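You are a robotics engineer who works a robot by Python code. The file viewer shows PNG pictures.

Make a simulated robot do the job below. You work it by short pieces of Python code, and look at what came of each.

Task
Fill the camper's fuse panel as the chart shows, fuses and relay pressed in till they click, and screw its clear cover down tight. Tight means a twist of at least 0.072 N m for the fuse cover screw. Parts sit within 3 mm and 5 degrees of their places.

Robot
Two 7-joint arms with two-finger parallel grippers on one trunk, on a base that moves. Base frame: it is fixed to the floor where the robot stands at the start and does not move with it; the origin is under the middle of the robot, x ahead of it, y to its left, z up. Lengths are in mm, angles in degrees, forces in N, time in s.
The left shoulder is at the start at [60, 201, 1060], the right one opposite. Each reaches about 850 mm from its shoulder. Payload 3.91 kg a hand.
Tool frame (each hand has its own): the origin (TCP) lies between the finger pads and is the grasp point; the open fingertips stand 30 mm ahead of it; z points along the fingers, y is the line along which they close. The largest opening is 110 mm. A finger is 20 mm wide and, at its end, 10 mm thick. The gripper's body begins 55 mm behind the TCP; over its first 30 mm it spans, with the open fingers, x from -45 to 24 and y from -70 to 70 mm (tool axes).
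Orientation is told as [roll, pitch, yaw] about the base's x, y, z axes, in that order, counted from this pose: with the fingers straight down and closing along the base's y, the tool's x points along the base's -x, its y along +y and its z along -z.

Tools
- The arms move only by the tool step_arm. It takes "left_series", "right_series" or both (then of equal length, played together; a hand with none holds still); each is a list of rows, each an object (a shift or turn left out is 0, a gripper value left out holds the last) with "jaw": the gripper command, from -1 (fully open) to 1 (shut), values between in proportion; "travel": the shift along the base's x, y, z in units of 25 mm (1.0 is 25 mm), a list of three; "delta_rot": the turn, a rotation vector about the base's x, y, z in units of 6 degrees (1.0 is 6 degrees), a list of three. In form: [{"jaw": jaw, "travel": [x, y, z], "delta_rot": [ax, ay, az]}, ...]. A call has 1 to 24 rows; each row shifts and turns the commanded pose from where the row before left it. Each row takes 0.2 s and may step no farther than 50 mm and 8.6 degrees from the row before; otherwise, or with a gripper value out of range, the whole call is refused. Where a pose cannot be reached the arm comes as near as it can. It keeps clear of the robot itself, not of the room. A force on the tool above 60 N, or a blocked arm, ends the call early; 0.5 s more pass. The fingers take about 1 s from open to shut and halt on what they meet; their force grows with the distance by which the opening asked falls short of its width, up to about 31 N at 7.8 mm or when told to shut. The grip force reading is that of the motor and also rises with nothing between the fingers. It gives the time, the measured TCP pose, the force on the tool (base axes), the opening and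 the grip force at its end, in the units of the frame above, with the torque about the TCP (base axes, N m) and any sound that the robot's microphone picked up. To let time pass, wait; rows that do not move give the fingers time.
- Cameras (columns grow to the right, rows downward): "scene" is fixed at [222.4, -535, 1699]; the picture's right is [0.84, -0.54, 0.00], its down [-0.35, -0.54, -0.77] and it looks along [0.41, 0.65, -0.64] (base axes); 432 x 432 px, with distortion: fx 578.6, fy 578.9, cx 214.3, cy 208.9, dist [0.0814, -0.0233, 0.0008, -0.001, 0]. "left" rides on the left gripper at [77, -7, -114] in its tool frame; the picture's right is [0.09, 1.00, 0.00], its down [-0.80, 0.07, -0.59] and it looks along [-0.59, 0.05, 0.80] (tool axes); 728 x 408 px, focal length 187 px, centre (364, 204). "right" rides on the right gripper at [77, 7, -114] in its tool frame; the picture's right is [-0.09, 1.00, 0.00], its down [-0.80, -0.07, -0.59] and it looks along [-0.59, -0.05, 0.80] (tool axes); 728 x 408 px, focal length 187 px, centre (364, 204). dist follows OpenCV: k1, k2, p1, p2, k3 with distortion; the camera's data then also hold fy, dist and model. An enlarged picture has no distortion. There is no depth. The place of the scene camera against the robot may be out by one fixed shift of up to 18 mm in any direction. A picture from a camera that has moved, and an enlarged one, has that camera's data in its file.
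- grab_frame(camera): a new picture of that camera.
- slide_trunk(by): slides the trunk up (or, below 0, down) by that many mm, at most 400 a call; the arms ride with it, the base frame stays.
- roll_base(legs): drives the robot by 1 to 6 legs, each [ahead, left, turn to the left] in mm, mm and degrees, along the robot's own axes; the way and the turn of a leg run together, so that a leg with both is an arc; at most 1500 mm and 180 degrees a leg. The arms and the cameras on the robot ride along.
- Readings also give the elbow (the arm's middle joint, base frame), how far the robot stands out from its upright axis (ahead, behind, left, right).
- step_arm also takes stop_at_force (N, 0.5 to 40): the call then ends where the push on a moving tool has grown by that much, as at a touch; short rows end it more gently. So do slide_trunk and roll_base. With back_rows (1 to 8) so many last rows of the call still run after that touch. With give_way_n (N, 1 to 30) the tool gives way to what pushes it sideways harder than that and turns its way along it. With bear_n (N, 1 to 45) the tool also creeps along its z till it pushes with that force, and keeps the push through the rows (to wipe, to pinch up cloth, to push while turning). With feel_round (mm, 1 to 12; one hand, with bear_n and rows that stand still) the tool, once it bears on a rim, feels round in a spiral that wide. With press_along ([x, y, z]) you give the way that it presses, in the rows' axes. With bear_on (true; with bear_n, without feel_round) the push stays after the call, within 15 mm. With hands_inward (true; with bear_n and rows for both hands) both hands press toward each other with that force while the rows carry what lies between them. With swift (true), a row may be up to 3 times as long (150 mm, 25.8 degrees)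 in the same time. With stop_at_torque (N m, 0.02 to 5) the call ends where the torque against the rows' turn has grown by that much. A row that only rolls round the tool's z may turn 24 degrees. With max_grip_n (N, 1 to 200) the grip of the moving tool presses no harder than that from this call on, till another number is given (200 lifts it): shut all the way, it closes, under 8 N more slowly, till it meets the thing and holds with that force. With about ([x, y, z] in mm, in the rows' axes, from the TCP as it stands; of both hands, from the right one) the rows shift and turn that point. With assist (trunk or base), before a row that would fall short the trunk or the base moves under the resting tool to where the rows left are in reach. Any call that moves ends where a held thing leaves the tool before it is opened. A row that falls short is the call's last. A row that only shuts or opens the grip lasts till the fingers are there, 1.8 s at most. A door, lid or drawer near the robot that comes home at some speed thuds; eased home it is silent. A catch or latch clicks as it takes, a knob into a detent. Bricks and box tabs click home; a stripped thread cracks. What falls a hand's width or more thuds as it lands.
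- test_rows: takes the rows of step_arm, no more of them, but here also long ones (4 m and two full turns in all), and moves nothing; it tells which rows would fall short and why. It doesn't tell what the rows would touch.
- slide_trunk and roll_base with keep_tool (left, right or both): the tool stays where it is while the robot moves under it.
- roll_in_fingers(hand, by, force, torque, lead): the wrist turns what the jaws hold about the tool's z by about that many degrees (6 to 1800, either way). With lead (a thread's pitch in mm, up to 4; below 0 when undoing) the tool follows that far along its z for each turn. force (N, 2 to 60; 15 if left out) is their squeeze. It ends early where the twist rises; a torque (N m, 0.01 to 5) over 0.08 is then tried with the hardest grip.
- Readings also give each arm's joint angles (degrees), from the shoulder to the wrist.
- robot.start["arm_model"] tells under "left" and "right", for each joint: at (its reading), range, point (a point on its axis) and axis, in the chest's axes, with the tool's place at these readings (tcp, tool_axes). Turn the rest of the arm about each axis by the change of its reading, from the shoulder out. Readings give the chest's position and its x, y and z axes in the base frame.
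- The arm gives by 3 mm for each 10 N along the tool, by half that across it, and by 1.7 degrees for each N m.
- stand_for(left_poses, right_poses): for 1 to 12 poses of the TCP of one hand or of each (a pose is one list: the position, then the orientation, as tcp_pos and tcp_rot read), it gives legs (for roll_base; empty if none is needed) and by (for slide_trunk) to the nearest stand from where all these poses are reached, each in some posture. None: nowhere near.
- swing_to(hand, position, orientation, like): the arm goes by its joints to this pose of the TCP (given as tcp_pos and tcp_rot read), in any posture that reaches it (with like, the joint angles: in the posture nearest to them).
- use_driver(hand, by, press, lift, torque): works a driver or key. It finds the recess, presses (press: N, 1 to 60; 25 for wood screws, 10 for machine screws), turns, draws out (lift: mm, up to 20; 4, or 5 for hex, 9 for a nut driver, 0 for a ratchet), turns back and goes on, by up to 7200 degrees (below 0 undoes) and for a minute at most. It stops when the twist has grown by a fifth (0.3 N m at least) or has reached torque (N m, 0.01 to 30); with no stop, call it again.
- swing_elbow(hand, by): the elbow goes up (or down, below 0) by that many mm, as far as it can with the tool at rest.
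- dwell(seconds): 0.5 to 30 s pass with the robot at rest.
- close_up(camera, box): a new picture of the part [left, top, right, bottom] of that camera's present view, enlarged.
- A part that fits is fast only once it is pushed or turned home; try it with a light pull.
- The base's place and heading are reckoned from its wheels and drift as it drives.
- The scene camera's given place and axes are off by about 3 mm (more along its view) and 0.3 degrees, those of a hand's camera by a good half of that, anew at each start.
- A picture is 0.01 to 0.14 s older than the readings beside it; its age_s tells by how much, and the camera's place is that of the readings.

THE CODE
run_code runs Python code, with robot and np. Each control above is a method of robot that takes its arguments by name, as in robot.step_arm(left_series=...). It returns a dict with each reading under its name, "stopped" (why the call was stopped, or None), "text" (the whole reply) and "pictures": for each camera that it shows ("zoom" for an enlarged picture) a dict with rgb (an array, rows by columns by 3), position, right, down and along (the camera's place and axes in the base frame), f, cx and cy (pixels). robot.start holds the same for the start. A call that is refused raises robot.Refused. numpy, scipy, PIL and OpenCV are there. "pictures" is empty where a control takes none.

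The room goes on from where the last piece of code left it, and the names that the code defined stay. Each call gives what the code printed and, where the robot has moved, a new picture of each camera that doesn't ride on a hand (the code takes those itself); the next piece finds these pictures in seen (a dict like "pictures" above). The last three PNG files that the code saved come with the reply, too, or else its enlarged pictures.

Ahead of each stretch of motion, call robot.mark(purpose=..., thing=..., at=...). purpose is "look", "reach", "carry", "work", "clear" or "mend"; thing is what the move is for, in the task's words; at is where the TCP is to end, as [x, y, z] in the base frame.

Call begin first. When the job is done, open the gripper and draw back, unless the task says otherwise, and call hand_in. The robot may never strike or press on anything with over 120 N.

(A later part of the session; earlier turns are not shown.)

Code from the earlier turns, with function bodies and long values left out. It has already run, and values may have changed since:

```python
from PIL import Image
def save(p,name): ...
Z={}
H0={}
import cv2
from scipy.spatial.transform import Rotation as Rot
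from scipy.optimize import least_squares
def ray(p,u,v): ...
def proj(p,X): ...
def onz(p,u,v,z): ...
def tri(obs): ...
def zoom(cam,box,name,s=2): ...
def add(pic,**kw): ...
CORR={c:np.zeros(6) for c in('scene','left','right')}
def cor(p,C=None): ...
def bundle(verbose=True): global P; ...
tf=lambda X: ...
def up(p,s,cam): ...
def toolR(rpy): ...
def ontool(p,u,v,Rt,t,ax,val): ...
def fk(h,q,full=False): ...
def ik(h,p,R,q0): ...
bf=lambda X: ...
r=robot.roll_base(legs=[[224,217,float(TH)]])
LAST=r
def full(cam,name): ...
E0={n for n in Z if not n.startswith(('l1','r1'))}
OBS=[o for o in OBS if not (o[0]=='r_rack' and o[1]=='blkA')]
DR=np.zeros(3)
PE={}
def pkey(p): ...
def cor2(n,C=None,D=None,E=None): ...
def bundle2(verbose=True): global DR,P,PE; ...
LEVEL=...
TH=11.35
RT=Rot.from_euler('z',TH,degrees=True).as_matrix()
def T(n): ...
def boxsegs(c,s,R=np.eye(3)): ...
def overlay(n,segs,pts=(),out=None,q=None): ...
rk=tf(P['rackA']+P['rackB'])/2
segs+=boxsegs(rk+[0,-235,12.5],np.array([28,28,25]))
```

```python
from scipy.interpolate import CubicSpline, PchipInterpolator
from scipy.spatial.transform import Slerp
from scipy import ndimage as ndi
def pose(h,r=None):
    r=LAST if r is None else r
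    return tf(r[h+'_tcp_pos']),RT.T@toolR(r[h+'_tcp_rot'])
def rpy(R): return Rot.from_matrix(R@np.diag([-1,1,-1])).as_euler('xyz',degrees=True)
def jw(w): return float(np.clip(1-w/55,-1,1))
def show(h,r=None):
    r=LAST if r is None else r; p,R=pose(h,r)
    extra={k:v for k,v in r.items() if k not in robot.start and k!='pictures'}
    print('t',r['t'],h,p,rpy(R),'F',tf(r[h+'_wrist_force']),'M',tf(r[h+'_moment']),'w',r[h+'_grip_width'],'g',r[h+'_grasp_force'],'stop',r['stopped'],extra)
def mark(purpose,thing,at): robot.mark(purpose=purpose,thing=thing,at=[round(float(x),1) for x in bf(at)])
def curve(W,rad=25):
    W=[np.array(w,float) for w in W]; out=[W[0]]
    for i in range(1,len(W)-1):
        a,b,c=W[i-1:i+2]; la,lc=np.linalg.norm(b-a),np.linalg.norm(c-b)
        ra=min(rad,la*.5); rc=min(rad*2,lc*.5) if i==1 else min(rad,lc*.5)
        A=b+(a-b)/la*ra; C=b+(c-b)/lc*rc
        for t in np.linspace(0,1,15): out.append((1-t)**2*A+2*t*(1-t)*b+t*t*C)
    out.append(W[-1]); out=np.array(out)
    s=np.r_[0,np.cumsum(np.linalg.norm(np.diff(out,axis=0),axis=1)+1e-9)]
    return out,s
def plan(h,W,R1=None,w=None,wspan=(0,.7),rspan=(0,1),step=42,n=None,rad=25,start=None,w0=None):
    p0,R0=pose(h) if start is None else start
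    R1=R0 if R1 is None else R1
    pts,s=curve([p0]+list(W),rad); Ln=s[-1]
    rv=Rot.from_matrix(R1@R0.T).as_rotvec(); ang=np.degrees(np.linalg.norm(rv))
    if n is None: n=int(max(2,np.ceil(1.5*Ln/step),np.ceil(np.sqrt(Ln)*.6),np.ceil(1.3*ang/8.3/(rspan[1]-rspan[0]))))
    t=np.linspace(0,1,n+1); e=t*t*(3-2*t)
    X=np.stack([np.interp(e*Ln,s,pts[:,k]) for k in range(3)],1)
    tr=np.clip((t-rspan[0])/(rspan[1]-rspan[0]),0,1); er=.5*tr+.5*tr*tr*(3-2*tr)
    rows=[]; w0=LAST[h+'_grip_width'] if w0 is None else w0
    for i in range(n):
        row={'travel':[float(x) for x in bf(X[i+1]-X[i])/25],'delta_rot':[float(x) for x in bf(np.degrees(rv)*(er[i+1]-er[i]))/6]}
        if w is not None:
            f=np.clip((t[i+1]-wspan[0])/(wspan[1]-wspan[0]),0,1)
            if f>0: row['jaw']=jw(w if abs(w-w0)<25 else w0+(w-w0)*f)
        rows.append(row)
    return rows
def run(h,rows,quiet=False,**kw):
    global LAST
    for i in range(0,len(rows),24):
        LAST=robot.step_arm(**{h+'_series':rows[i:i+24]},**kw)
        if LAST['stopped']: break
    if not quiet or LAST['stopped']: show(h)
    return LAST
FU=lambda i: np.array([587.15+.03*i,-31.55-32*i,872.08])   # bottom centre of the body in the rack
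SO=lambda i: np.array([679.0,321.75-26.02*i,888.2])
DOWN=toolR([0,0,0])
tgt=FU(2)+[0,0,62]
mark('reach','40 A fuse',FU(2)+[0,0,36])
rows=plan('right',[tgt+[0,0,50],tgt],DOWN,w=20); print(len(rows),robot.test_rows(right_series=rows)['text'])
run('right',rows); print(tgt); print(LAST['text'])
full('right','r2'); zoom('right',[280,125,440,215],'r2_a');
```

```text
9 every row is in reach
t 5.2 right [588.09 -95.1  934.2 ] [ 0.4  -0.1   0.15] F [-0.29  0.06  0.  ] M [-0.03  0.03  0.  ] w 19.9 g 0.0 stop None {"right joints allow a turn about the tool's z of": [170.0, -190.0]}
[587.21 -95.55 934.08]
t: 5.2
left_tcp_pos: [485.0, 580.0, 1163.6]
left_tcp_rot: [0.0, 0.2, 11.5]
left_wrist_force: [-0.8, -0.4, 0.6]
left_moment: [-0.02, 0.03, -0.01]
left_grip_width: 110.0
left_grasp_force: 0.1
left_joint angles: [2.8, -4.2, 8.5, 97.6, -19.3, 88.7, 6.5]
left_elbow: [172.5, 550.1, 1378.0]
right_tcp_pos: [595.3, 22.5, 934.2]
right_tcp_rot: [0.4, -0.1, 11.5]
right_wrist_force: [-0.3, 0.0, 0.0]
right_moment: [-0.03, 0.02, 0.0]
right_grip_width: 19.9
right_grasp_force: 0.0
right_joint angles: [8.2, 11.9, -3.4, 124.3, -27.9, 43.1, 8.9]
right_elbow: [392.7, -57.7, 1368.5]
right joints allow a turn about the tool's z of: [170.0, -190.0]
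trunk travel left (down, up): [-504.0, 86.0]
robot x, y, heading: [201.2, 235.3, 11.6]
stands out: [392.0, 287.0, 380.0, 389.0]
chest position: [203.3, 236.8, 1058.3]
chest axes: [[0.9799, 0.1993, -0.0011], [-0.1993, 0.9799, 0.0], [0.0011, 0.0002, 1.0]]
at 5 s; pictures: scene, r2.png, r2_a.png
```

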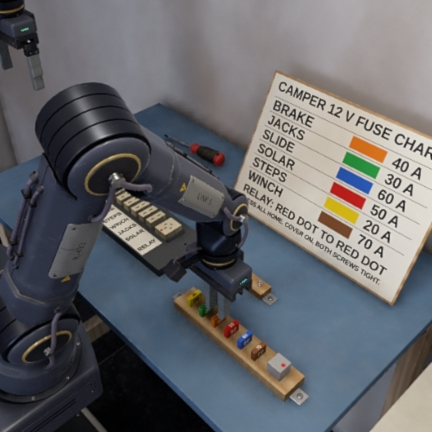

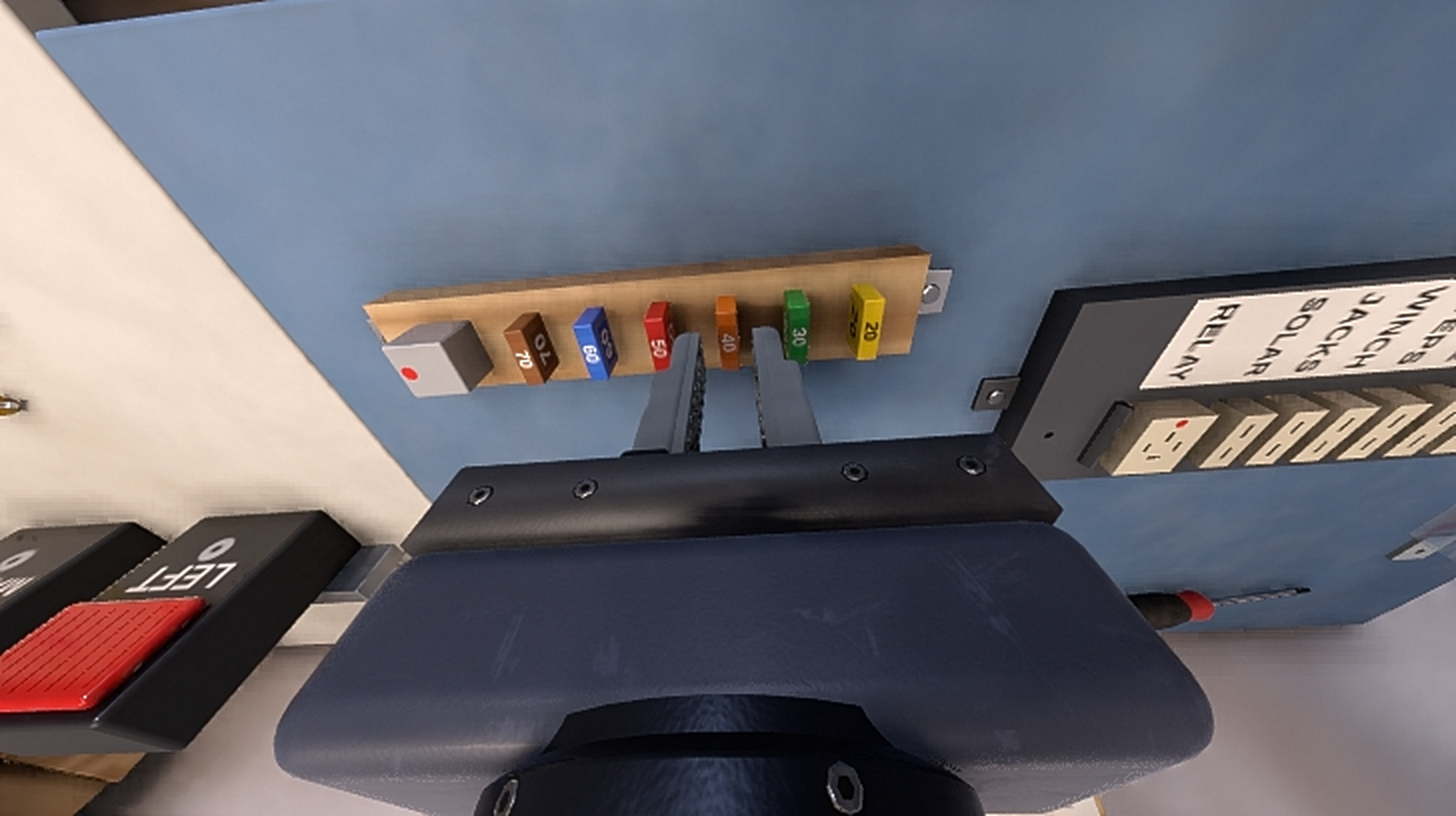

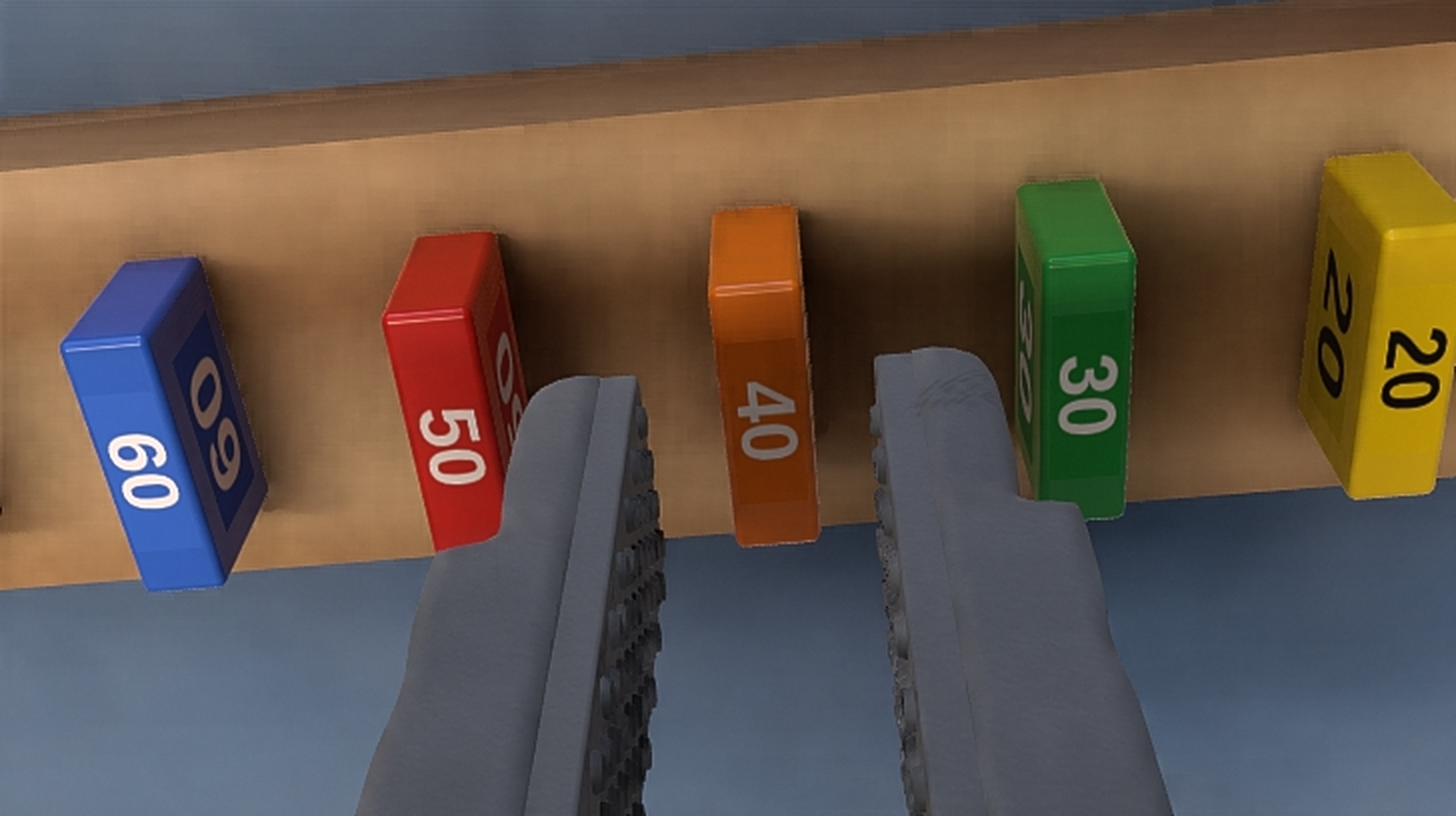

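```python
def rect(u0,u1,v0,v1,z):
    c=[np.array(x,float) for x in [(u0,v0,z),(u1,v0,z),(u1,v1,z),(u0,v1,z)]]
    return [(c[i],c[(i+1)%4]) for i in range(4)]
def poly(c): c=[np.array(x,float) for x in c]; return [(c[i],c[(i+1)%len(c)]) for i in range(len(c))]
M_RACK=poly([(562.15,-1.58,872.07),(612.14,-1.52,872.07),(612.43,-271.66,872.07),(562.46,-271.68,872.07)])
M_LABEL=rect(595.15,647.18,133.7,333.85,872.35)
M_SOCK=sum([rect(657.0,701.1,SO(i)[1]-8,SO(i)[1]+8,888.2) for i in range(6)],[])+rect(657.05,701.15,133.65,167.8,888.15)
M_PANEL=rect(592.3,722.07,78.8,389.0,872.0)
M_BLK=rect(692.55,722.54,-101.4,-31.25,867.72)
def rawT(n):
    q=cor(Z[n])
    for k in('position','right','down','along'): q[k]=RT.T@q[k]
    return q
def movecam(q,x,c):
    R=Rot.from_rotvec(np.radians(x[3:])).as_matrix(); q=dict(q)
    q['position']=R@(q['position']-c)+c+x[:3]
    for k in('right','down','along'): q[k]=R@q[k]
    return q
def samples(segs,ds=1.5):
    X=[];D=[]
    for a,b in segs:
        Ln=np.linalg.norm(b-a); n=max(2,int(Ln/ds)); m=min(1.2/Ln,.3)
        for t in np.linspace(m,1-m,n): X.append(a+(b-a)*t); D.append((b-a)/Ln)
    return np.array(X),np.array(D)
def edgefind(q,X,D,rng,thr=2.0):
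    im=q['_f']; H,W=im.shape[:2]
    uv=proj(q,X); t=proj(q,X+D*.5)-uv; t/=np.linalg.norm(t,axis=1)[:,None]; nn=np.stack([-t[:,1],t[:,0]],1)
    ok=(uv[:,0]>rng+3)&(uv[:,0]<W-rng-3)&(uv[:,1]>rng+3)&(uv[:,1]<H-rng-3)&((X-q['position'])@q['along']>20)
    I=np.where(ok)[0]
    if not len(I): return I,uv[I],nn[I]
    s=np.arange(-rng,rng+.01,.5); G=0
    for o in(-3,0,3):
        pp=uv[I,None,:]+s[None,:,None]*nn[I,None,:]+o*t[I,None,:]
        G=G+np.stack([ndi.map_coordinates(im[...,c],[pp[...,1],pp[...,0]],order=1) for c in range(3)],-1)/3
    g=np.linalg.norm(ndi.gaussian_filter1d(G,2,axis=1,order=1,mode='nearest'),axis=2)
    k=g.argmax(1); good=(k>1)&(k<len(s)-2)&(g.max(1)>thr); k=np.clip(k,1,len(s)-2); j=np.arange(len(k))
    dd=(g[j,k-1]-g[j,k+1])/(2*(g[j,k-1]-2*g[j,k]+g[j,k+1])-1e-9)
    off=s[k]+.5*np.clip(dd,-1,1)
    return I[good],(uv[I]+off[:,None]*nn[I])[good],nn[I][good]
def hidden(o,X,boxes):
    hid=np.zeros(len(X),bool)
    for c,s,R in boxes:
        a=R.T@(o-c); d=(X-o)@R; d=np.where(abs(d)<1e-9,1e-9,d)
        t1=(-s/2-a)/d; t2=(s/2-a)/d
        tn=np.minimum(t1,t2).max(1); tx=np.maximum(t1,t2).min(1)
        hid|=(tn<tx)&(tn<1)&(tx>0)
    return hid
def handboxes(h):
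    p,R=pose(h); w=LAST[h+'_grip_width']; B=[]
    for sg in(-1,1):
        B.append((p+R@[0,sg*(w/2+6),17],np.array([24,15,30.]),R)); B.append((p+R@[0,sg*(w/2+10),-28],np.array([30,24,64.]),R))
    B.append((p+R@[-10,0,-90],np.array([74,150,80.]),R))
    return B
OCC={('f',i):(FU(i)+[0,0,11.5],np.array([32,11.5,22.]),np.eye(3)) for i in range(6)}
OCC['relay']=(np.array([587.4,-236.65,885.5]),np.array([31,31,26.]),np.eye(3))
def tiles(h,X,size=(182,102),maxn=5):
    p=robot.grab_frame(camera=h)['pictures'][h]; p['cam']=h; Z['_t']=p; q=rawT('_t')
    uv=proj(q,X); ok=(uv[:,0]>5)&(uv[:,0]<723)&(uv[:,1]>5)&(uv[:,1]<403)&((X-q['position'])@q['along']>20); uv=uv[ok]; out=[]
    hs=np.array(size)/2
    while len(uv)>15 and len(out)<maxn:
        cand=np.array([(a,b) for a in np.linspace(hs[0],728-hs[0],28) for b in np.linspace(hs[1],408-hs[1],20)])
        ins=(np.abs(uv[None]-cand[:,None])<hs-3).all(2); k=ins.sum(1).argmax()
        out.append(list(cand[k]-hs)+list(cand[k]+hs)); uv=uv[~ins[k]]
    return out
def qzoom(cam,box,name,s=2):
    p=robot.close_up(camera=cam,box=[int(round(x)) for x in box])['pictures']['zoom']
    q=up(p,s,cam); h,w=p['rgb'].shape[:2]
    q['rgb']=np.array(Image.fromarray(p['rgb']).resize((w*s,h*s),Image.LANCZOS)); Z[name]=q; return q
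VIS={}
def locate(h,segs,extra=(),verbose=True):
    p,R=pose(h); X,D=samples(segs)
    o=p+R@[77,7 if h=='right' else -7,-114]
    k=~hidden(o,X,handboxes('left')+handboxes('right')+list(OCC.values())+list(extra)); X,D=X[k],D[k]
    Q=[]
    for i,b in enumerate(tiles(h,X)):
        qzoom(h,b,'_z%d'%i); q=rawT('_z%d'%i); q['_f']=q['rgb'].astype(np.float32); Q.append(q)
    x=np.zeros(6)
    for rng,fs in((18,3),(9,1.5),(5,.7)):
        M=[edgefind(movecam(q,x,p),X,D,rng) for q in Q]
        def res(x):
            return np.concatenate([((proj(movecam(q,x,p),X[I])-uv)*nn).sum(1) for q,(I,uv,nn) in zip(Q,M)]+[x/np.array([1,1,1,.2,.2,.2])])
        s=least_squares(res,x,loss='cauchy',f_scale=fs); x=s.x
    pv=p+x[:3]; Rv=Rot.from_rotvec(np.radians(x[3:])).as_matrix()@R
    VIS[h]=(x,p)
    if verbose: print('vis',h,'d',x,'->',pv,rpy(Rv),'tip',pv+Rv@[0,0,30],'n',len(s.fun),'med',round(float(np.median(abs(s.fun))),2))
    return pv,Rv
def vcam(n):
    x,p=VIS[Z[n]['cam']]; q=movecam(rawT(n),x,p); q['_f']=q['rgb'].astype(np.float32); return q
ALL=M_RACK+M_LABEL+M_SOCK+M_PANEL+M_BLK
locate('right',M_RACK); pv,Rv=locate('right',ALL); locate('left',ALL)
q=vcam('r2_a')
for uv in[(636,377),(876,356)]: print(ontool(q,*uv,Rv,pv,2,30))
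q1=rawT('r1_d'); p1,R1=pose('right',r)
print(ontool(q1,689,588,R1,p1,2,30))
q0=rawT('r_fing'); p0,R0=pose('right',robot.start)
print(ontool(q0,893,111,R0,p0,2,30),ontool(q0,961,312,R0,p0,2,30))
overlay('r2_a',segs+ALL,q=q)
```

```text
vis right d [-0.15  0.14 -0.17 -0.02  0.17 -0.05] -> [587.94 -94.95 934.03] [0.38 0.07 0.1 ] tip [587.9  -94.75 904.03] n 302 med 0.15
vis right d [-0.19  0.16 -0.02  0.    0.15 -0.07] -> [587.89 -94.94 934.18] [0.4  0.05 0.08] tip [587.87 -94.73 904.18] n 1346 med 0.4
vis left d [ 1.98  0.45 -1.18 -0.05  0.23 -0.05] -> [ 591.64  473.66 1162.42] [-0.05  0.43  0.1 ] tip [ 591.41  473.64 1132.42] n 1975 med 0.42
[ 11.42 -12.05  30.  ]
[11.6  10.12 30.  ]
[ 9.45 57.52 30.  ]
[ 11.81 -55.87  30.  ] [ -7.95 -55.83  30.  ]
at 5 s; pictures: r2_a.png
```

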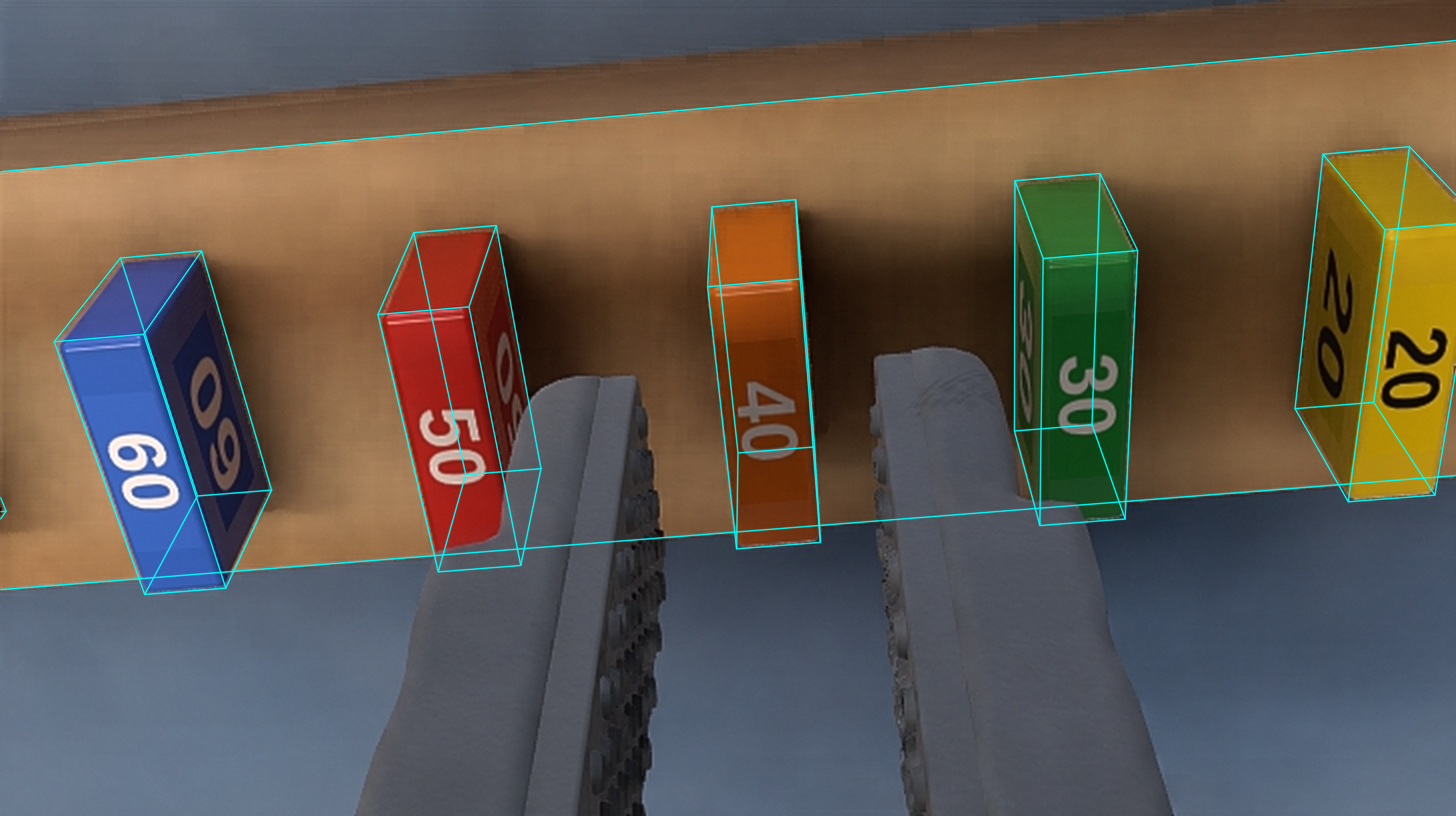

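```python
YO=0.97
def goV(h,W,R1,cur,**kw):
    return plan(h,W,R1,start=cur,**kw)
g=FU(2)+[0,YO,36]
rows=plan('right',[g],DOWN,start=(pv,Rv))+[{'jaw':1.0}]
run('right',rows); print(g)
pv,Rv=locate('right',ALL)
qzoom('right',[304,135,424,203],'g'); overlay('g',boxsegs(FU(2)+[0,0,10.8],np.array([29.2,8.9,21.6])),q=vcam('g'))
```

```text
t 7.0 right [585.5  -96.31 908.4 ] [-0.1  -0.3   0.05] F [ 0.77  0.25 -1.  ] M [-0.01 -0.04  0.  ] w 7.7 g 31.2 stop None {"right joints allow a turn about the tool's z of": [250.0, -200.0]}
[587.21 -94.58 908.08]
vis right d [ 0.62  1.83 -0.51  0.06  0.14 -0.05] -> [586.12 -94.48 907.89] [-0.04 -0.16  0.  ] tip [586.2  -94.5  877.89] n 984 med 0.42
at 7 s; pictures: scene, g.png
```

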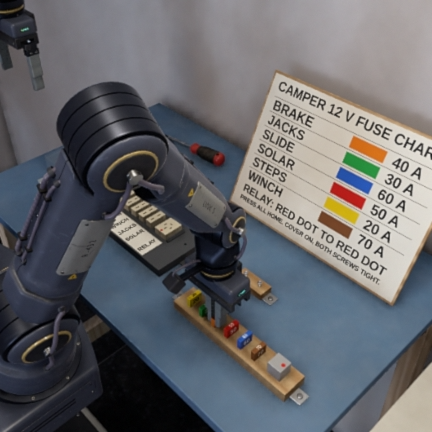

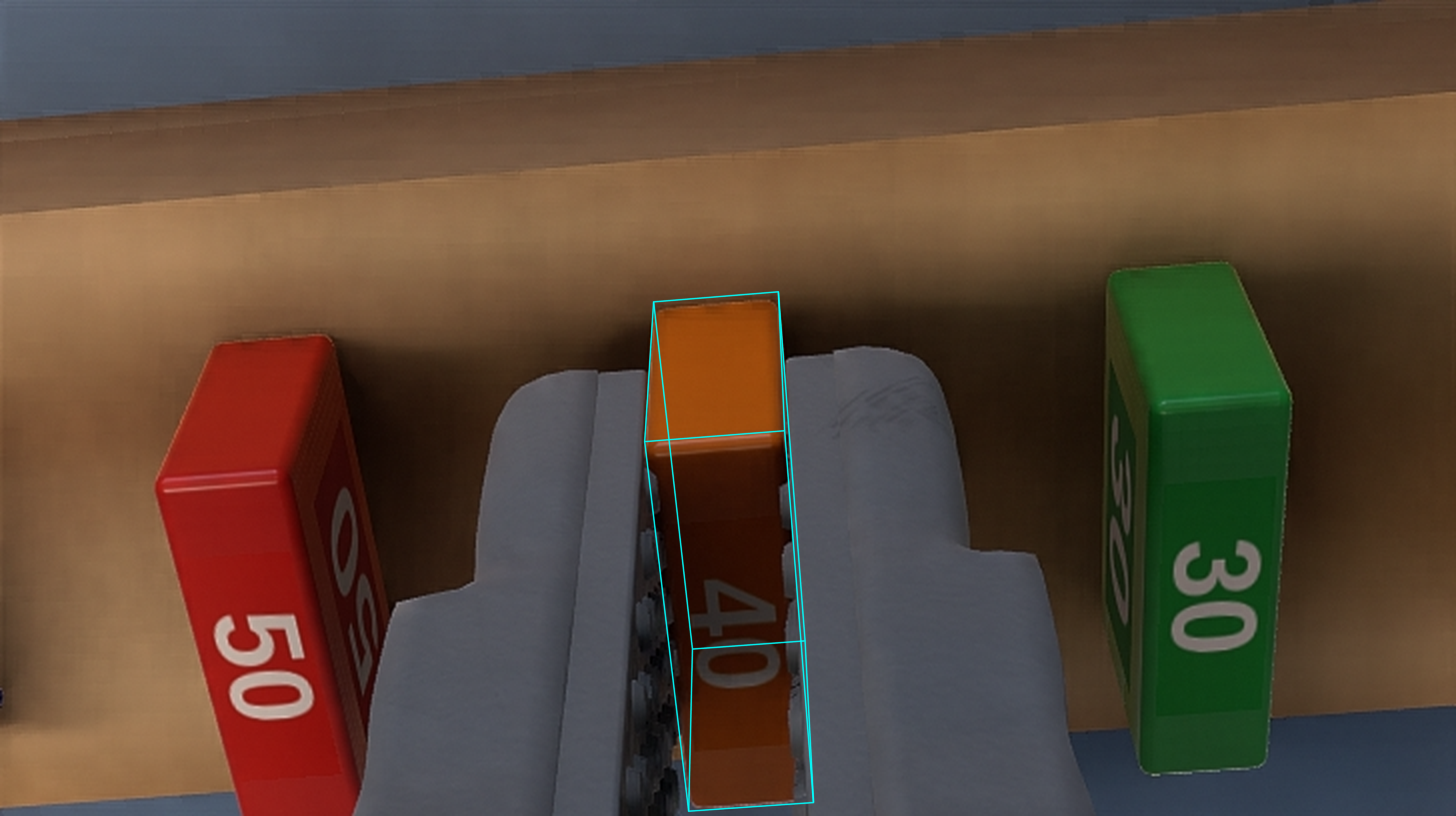

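```python
def locate(h,segs,extra=(),verbose=True,x0=None):
    p,R=pose(h); X,D=samples(segs)
    o=p+R@[77,7 if h=='right' else -7,-114]
    k=~hidden(o,X,handboxes('left')+handboxes('right')+list(OCC.values())+list(extra)); X,D=X[k],D[k]
    Q=[]
    for i,b in enumerate(tiles(h,X)):
        qzoom(h,b,'_z%d'%i); q=rawT('_z%d'%i); q['_f']=q['rgb'].astype(np.float32); Q.append(q)
    x=np.zeros(6) if x0 is None else x0
    for rng,fs in((28,6),(18,3),(9,1.5),(5,.7)):
        M=[edgefind(movecam(q,x,p),X,D,rng) for q in Q]
        def res(x):
            return np.concatenate([((proj(movecam(q,x,p),X[I])-uv)*nn).sum(1) for q,(I,uv,nn) in zip(Q,M)]+[x/np.array([1,1,1,.2,.2,.2])])
        s=least_squares(res,x,loss='cauchy',f_scale=fs); x=s.x
    pv=p+x[:3]; Rv=Rot.from_rotvec(np.radians(x[3:])).as_matrix()@R
    VIS[h]=(x,p)
    if verbose: print('vis',h,'d',x,'->',pv,rpy(Rv),'tip',pv+Rv@[0,0,30],'n',len(s.fun),'med',round(float(np.median(abs(s.fun))),2))
    return pv,Rv
off=Rv.T@(FU(2)-pv); Rg=Rv.copy(); print(off); G0=Z['g']['rgb'].copy()
del OCC[('f',2)]
hov=SO(0)+[0,0,18]-DOWN@off
mark('carry','40 A fuse',SO(0)-DOWN@off)
rows=plan('right',[pv+[0,0,62],hov+[0,0,26],hov],DOWN,start=(pv,Rv),rad=30)
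run('right',rows); print(hov)
pv,Rv=locate('right',ALL)
print('blade tips off by',pv+Rv@(off+[0,0,12.7])-SO(0))
qzoom('right',[304,135,424,203],'g'); overlay('g',boxsegs(pv+Rv@(off-[0,0,10.8]),np.array([29.2,8.9,21.6]),Rv)+M_SOCK,q=vcam('g'))
def zat(cam,X,name,k=6):
    p=robot.grab_frame(camera=cam)['pictures'][cam]; p['cam']=cam; Z['_t']=p
    uv=proj(T('_t') if cam=='scene' else rawT('_t'),X); H,W=p['rgb'].shape[:2]; hs=np.array([W,H])/k/2
    uv=np.clip(uv,hs,np.array([W,H])-hs)
    q=qzoom(cam,list(uv-hs)+list(uv+hs),name); save(q,name+'.png'); return q
zat('left',SO(0)+[0,0,10],'lz'); zat('scene',SO(0)+[0,0,10],'sz');
```

```text
[-0.99 -1.04 35.81]
t 11.5 right [678.53 322.47 942.4 ] [-0.3  -0.2   0.05] F [0.41 0.53 0.1 ] M [ 0.    0.01 -0.03] w 7.7 g 30.7 stop None {"right joints allow a turn about the tool's z of": [160.0, -250.0]}
[678.01 322.79 942.01]
vis right d [ 1.47 -0.03 -0.   -0.08  0.1  -0.09] -> [680.   322.44 942.4 ] [-0.38 -0.1  -0.04] tip [680.05 322.25 912.4 ] n 1816 med 0.49
blade tips off by [ 2.07 -0.67  5.7 ]
at 12 s; pictures: scene, g.png, lz.png, sz.png
```

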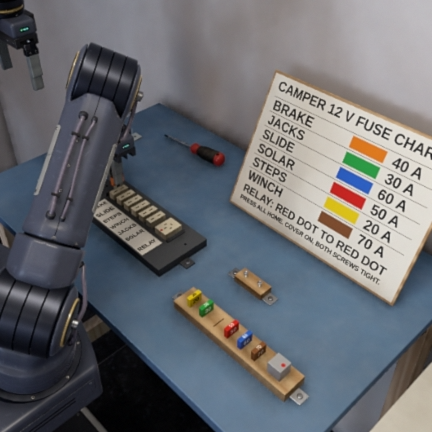

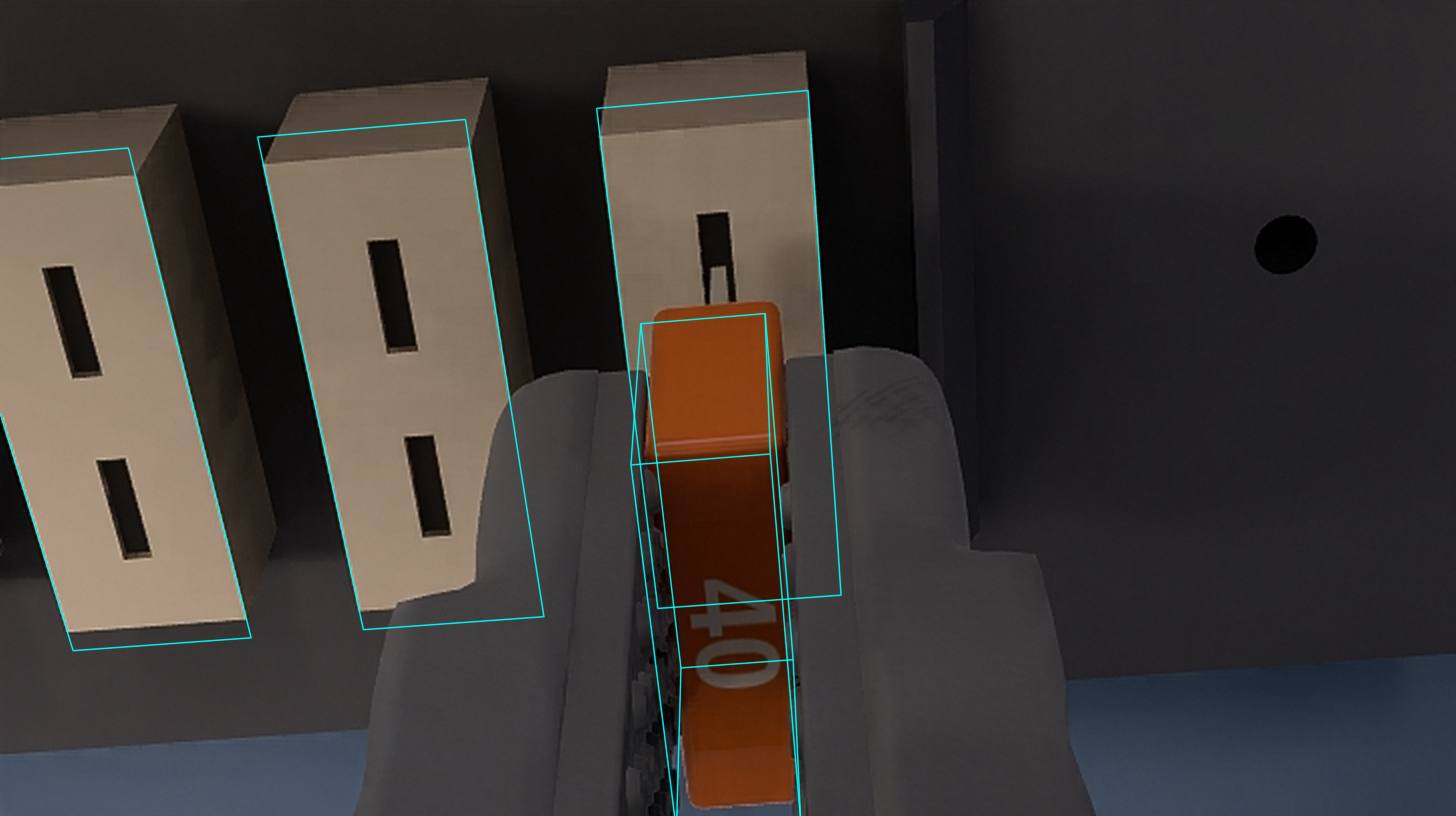

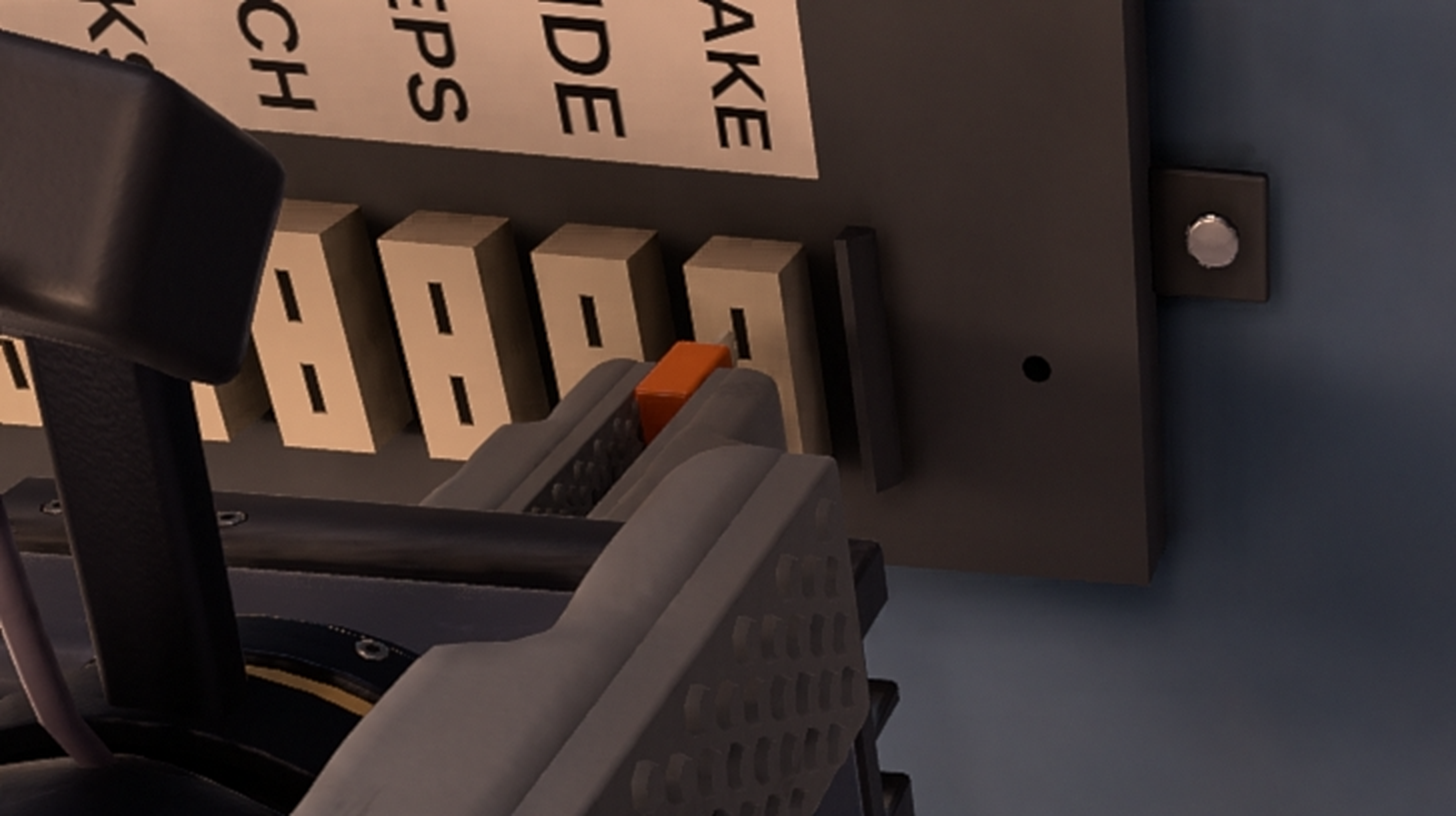

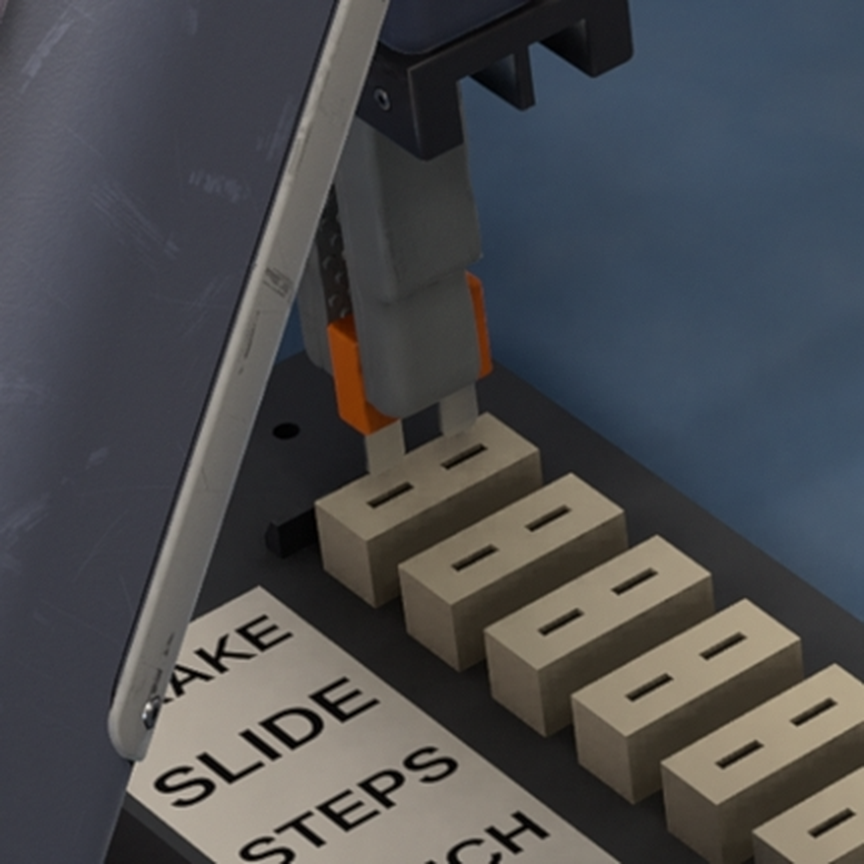

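```python
MOUNT={}
def camA(q):
    A=np.stack([q['right'],q['down'],q['along']],1); U,_,Vt=np.linalg.svd(A); return U@Vt
for h in('left','right'):
    p0,R0=np.array(robot.start[h+'_tcp_pos']),toolR(robot.start[h+'_tcp_rot'])
    MOUNT[h]=(R0.T@(H0[h]['position']-p0),R0.T@camA(H0[h])); print(MOUNT[h])
def toolof(h,q):
    R=camA(q)@MOUNT[h][1].T; return q['position']-R@MOUNT[h][0],R
M_SOCK=sum([rect(659.0,699.0,SO(i)[1]-8,SO(i)[1]+8,888.2) for i in range(6)],[])+rect(657.05,701.15,133.65,167.8,888.15)
ALL=M_RACK+M_LABEL+M_SOCK+M_PANEL+M_BLK
def locate(h,segs=None,extra=(),verbose=True,x0=None):
    segs=ALL if segs is None else segs
    p,R=pose(h); X,D=samples(segs)
    o=p+R@MOUNT[h][0]
    k=~hidden(o,X,handboxes('left')+handboxes('right')+list(OCC.values())+list(extra)); X,D=X[k],D[k]
    Q=[]
    for i,b in enumerate(tiles(h,X)):
        qzoom(h,b,'_z%d'%i); q=rawT('_z%d'%i); q['_f']=q['rgb'].astype(np.float32); Q.append(q)
    p,R=toolof(h,Q[0])
    x=np.zeros(6) if x0 is None else x0
    for rng,fs in((28,6),(18,3),(9,1.5),(5,.7)):
        M=[edgefind(movecam(q,x,p),X,D,rng) for q in Q]
        def res(x):
            return np.concatenate([((proj(movecam(q,x,p),X[I])-uv)*nn).sum(1) for q,(I,uv,nn) in zip(Q,M)]+[x/np.array([1,1,1,.2,.2,.2])])
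        s=least_squares(res,x,loss='cauchy',f_scale=fs); x=s.x
    pv=p+x[:3]; Rv=Rot.from_rotvec(np.radians(x[3:])).as_matrix()@R
    VIS[h]=(x,p)
    if verbose: print('vis',h,'d',x,'->',pv,rpy(Rv),'n',len(s.fun),'med',round(float(np.median(abs(s.fun))),2))
    return pv,Rv
pv,Rv=locate('right'); locate('right',M_LABEL+M_SOCK); pv,Rv=locate('right')
q=vcam('g')
print('slots',[onz(q,*uv,888.2)-SO(1) for uv in[(367,241),(398,239),(418,350),(387,353),(404,437),(434,435),(452,536),(423,538)]])
uvs=np.array([(654,302),(779,292),(645,441),(785,431),(692,649),(805,641),(689,811),(814,802)],float)-.3
V=np.array([(14.6,-4.45,0),(14.6,4.45,0),(14.6,-4.45,-21.6),(14.6,4.45,-21.6),(-14.6,-4.45,0),(-14.6,4.45,0),(-14.6,-4.45,-21.6),(-14.6,4.45,-21.6)])
s=least_squares(lambda x:np.r_[(proj(q,pv+(Rot.from_rotvec(np.radians(x[3:])).apply(V)+x[:3])@Rv.T)-uvs).ravel(),x[3:]/.3,(x[2]-36)/1],[0,0,36,0,0,0]); print(s.x,s.fun)
off=s.x[:3]
def fusesegs(c,R):
    S=boxsegs(c+R@[0,0,-10.8],np.array([29.2,8.9,21.6]),R)
    for sg in(-1,1): S+=boxsegs(c+R@[sg*8.5,0,6.35],np.array([8,1.2,12.7]),R)
    return S
print('blade tips off by',pv+Rv@(off+[0,0,12.7])-SO(0))
overlay('g',fusesegs(pv+Rv@off,Rv)+M_SOCK,q=q); overlay('sz',fusesegs(pv+Rv@off,Rv)+M_SOCK)
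```

```text
(array([  77.9 ,   -6.8 , -115.38]), array([[ 0.09, -0.8 , -0.59],
       [ 1.  ,  0.07,  0.05],
       [ 0.  , -0.6 ,  0.8 ]]))
(array([  78.09,    7.74, -113.76]), array([[-0.09, -0.8 , -0.59],
       [ 1.  , -0.07, -0.05],
       [ 0.  , -0.59,  0.8 ]]))
vis right d [ 1.46 -0.06 -0.17 -0.11  0.09 -0.09] -> [678.78 321.57 943.39] [-0.23 -0.32  0.26] n 1953 med 0.44
vis right d [ 1.41  0.05 -0.16 -0.15  0.02 -0.12] -> [678.72 321.68 943.41] [-0.28 -0.39  0.22] n 1468 med 0.26
vis right d [ 1.46 -0.06 -0.18 -0.11  0.09 -0.09] -> [678.78 321.57 943.39] [-0.23 -0.32  0.26] n 1958 med 0.44
slots [array([-13.14,  -1.19,   0.  ]), array([-13.1 ,   1.26,   0.  ]), array([-3.71,  1.24,  0.  ]), array([-3.66, -1.3 ,  0.  ]), array([ 3.87, -1.22,  0.  ]), array([3.9 , 1.29, 0.  ]), array([13.44,  1.26,  0.  ]), array([13.43, -1.24,  0.  ])]
[-0.68  0.77 37.35  0.09  0.25  0.32] [-0.11 -0.08 -0.37 -0.13  0.08  0.24 -0.03 -0.61  0.62  0.25  0.2   0.06 -0.05  0.02 -0.26  0.39  0.29  0.82  1.08  1.35]
blade tips off by [0.74 0.38 5.14]
at 12 s; pictures: g.png, sz.png
```

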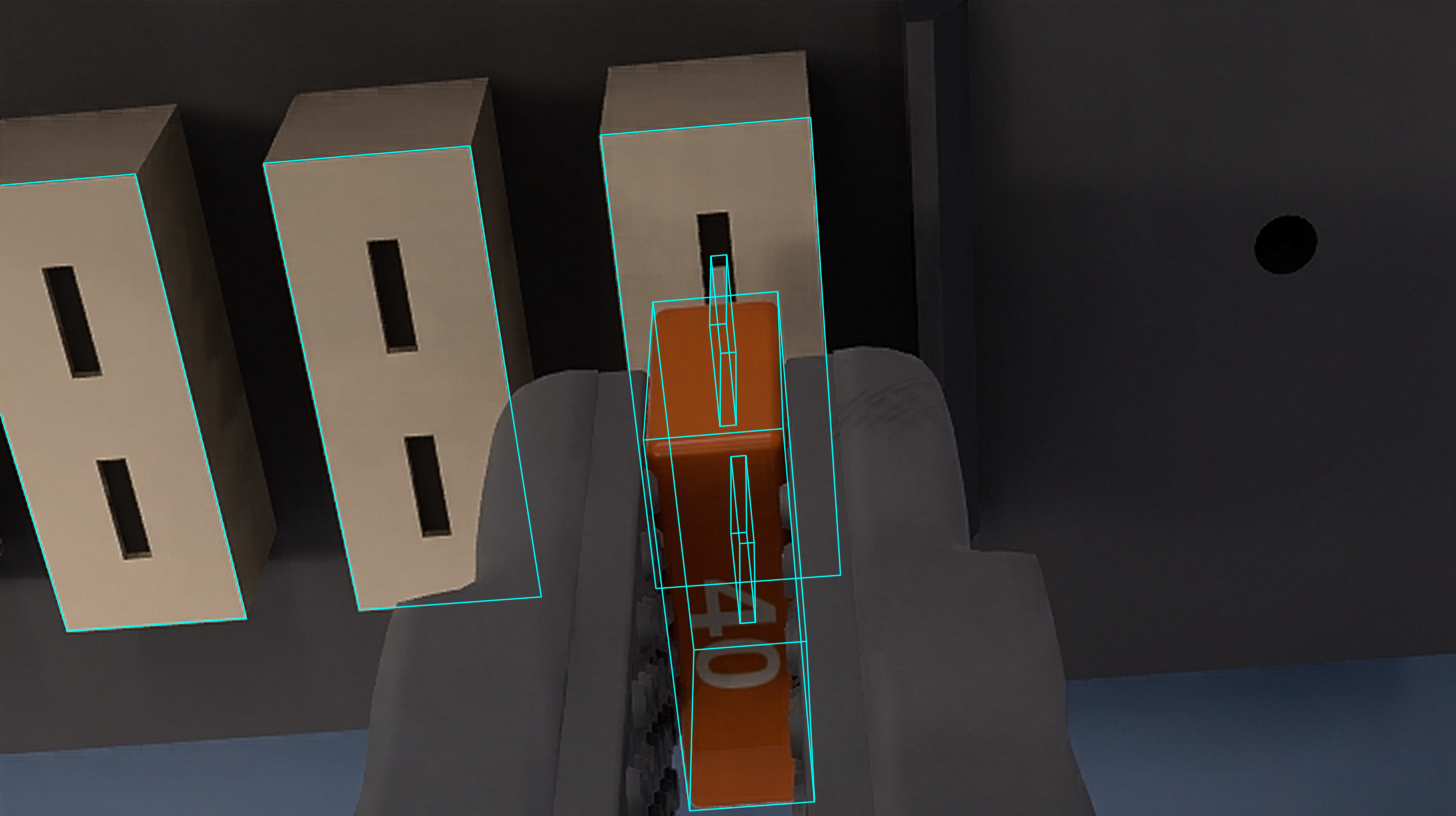

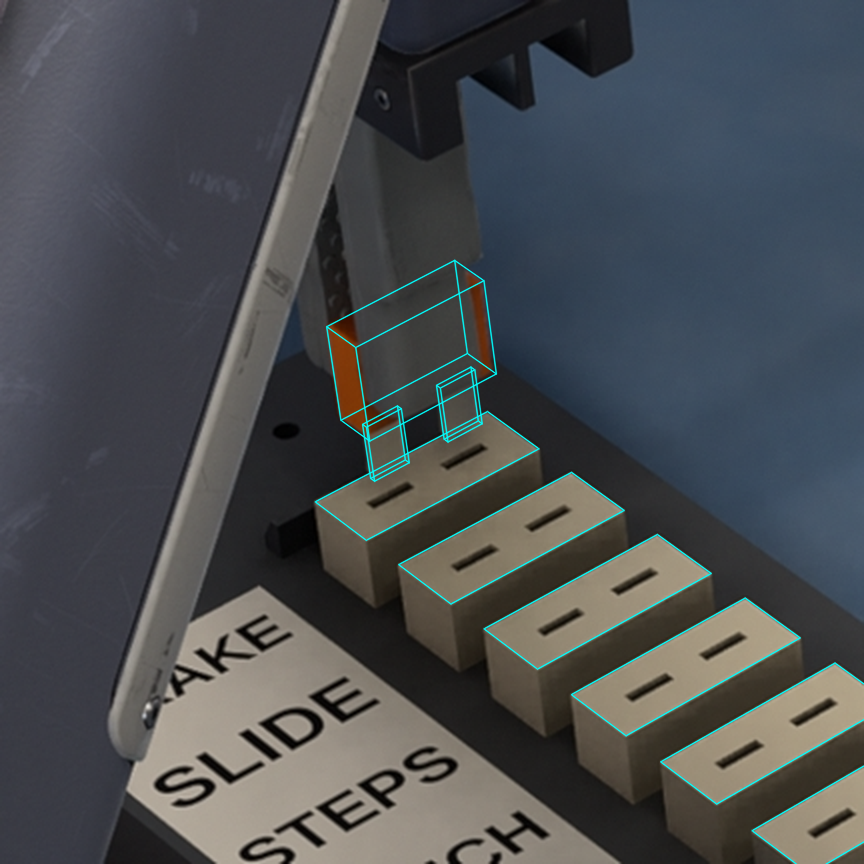

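```python
off=np.array([-0.35,0.8,36.7])
def err(i): 
    e=pv+Rv@off-SO(i); print('body bottom off',e,'tips',(pv+Rv@(off+[0,0,12])-SO(i))); return e
e=err(0)
mark('work','40 A fuse',SO(0)-DOWN@off)
def lin(d,n,**k): return [dict(travel=[float(x) for x in bf(np.array(d,float))/25/n],**k) for _ in range(n)]
rows=lin([-e[0],-e[1],-4],2)+lin([0,0,-12],4)
run('right',rows,stop_at_force=6)
pv,Rv=locate('right'); err(0)
qzoom('right',[304,135,424,203],'g'); save(Z['g'],'g.png'); zat('scene',SO(0)+[0,0,10],'sz');
```

```text
body bottom off [ 0.33  0.47 18.49] tips [0.4  0.42 6.49]
t 13.6 right [678.69 320.7  930.1 ] [-0.5  -0.2   0.05] F [-1.    0.61 -0.5 ] M [-0.01 -0.01 -0.02] w 7.7 g 31.1 stop stopped in row 6 (right hand): the force on the tool changed by as much as was asked; the commanded pose now lies on the row's line, as far along as the tool got {"right joints allow a turn about the tool's z of": [160.0, -250.0], 'stopped in row 6 (right hand)': "the force on the tool changed by as much as was asked; the commanded pose now lies on the row's line, as far along as the tool got"}
vis right d [ 0.42  1.45  1.3  -0.01 -0.07  0.01] -> [678.64 321.13 930.43] [-0.26 -0.23  0.22] n 1795 med 0.43
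body bottom off [0.13 0.02 5.53] tips [ 0.18 -0.04 -6.47]
at 14 s; pictures: scene, g.png, sz.png
```

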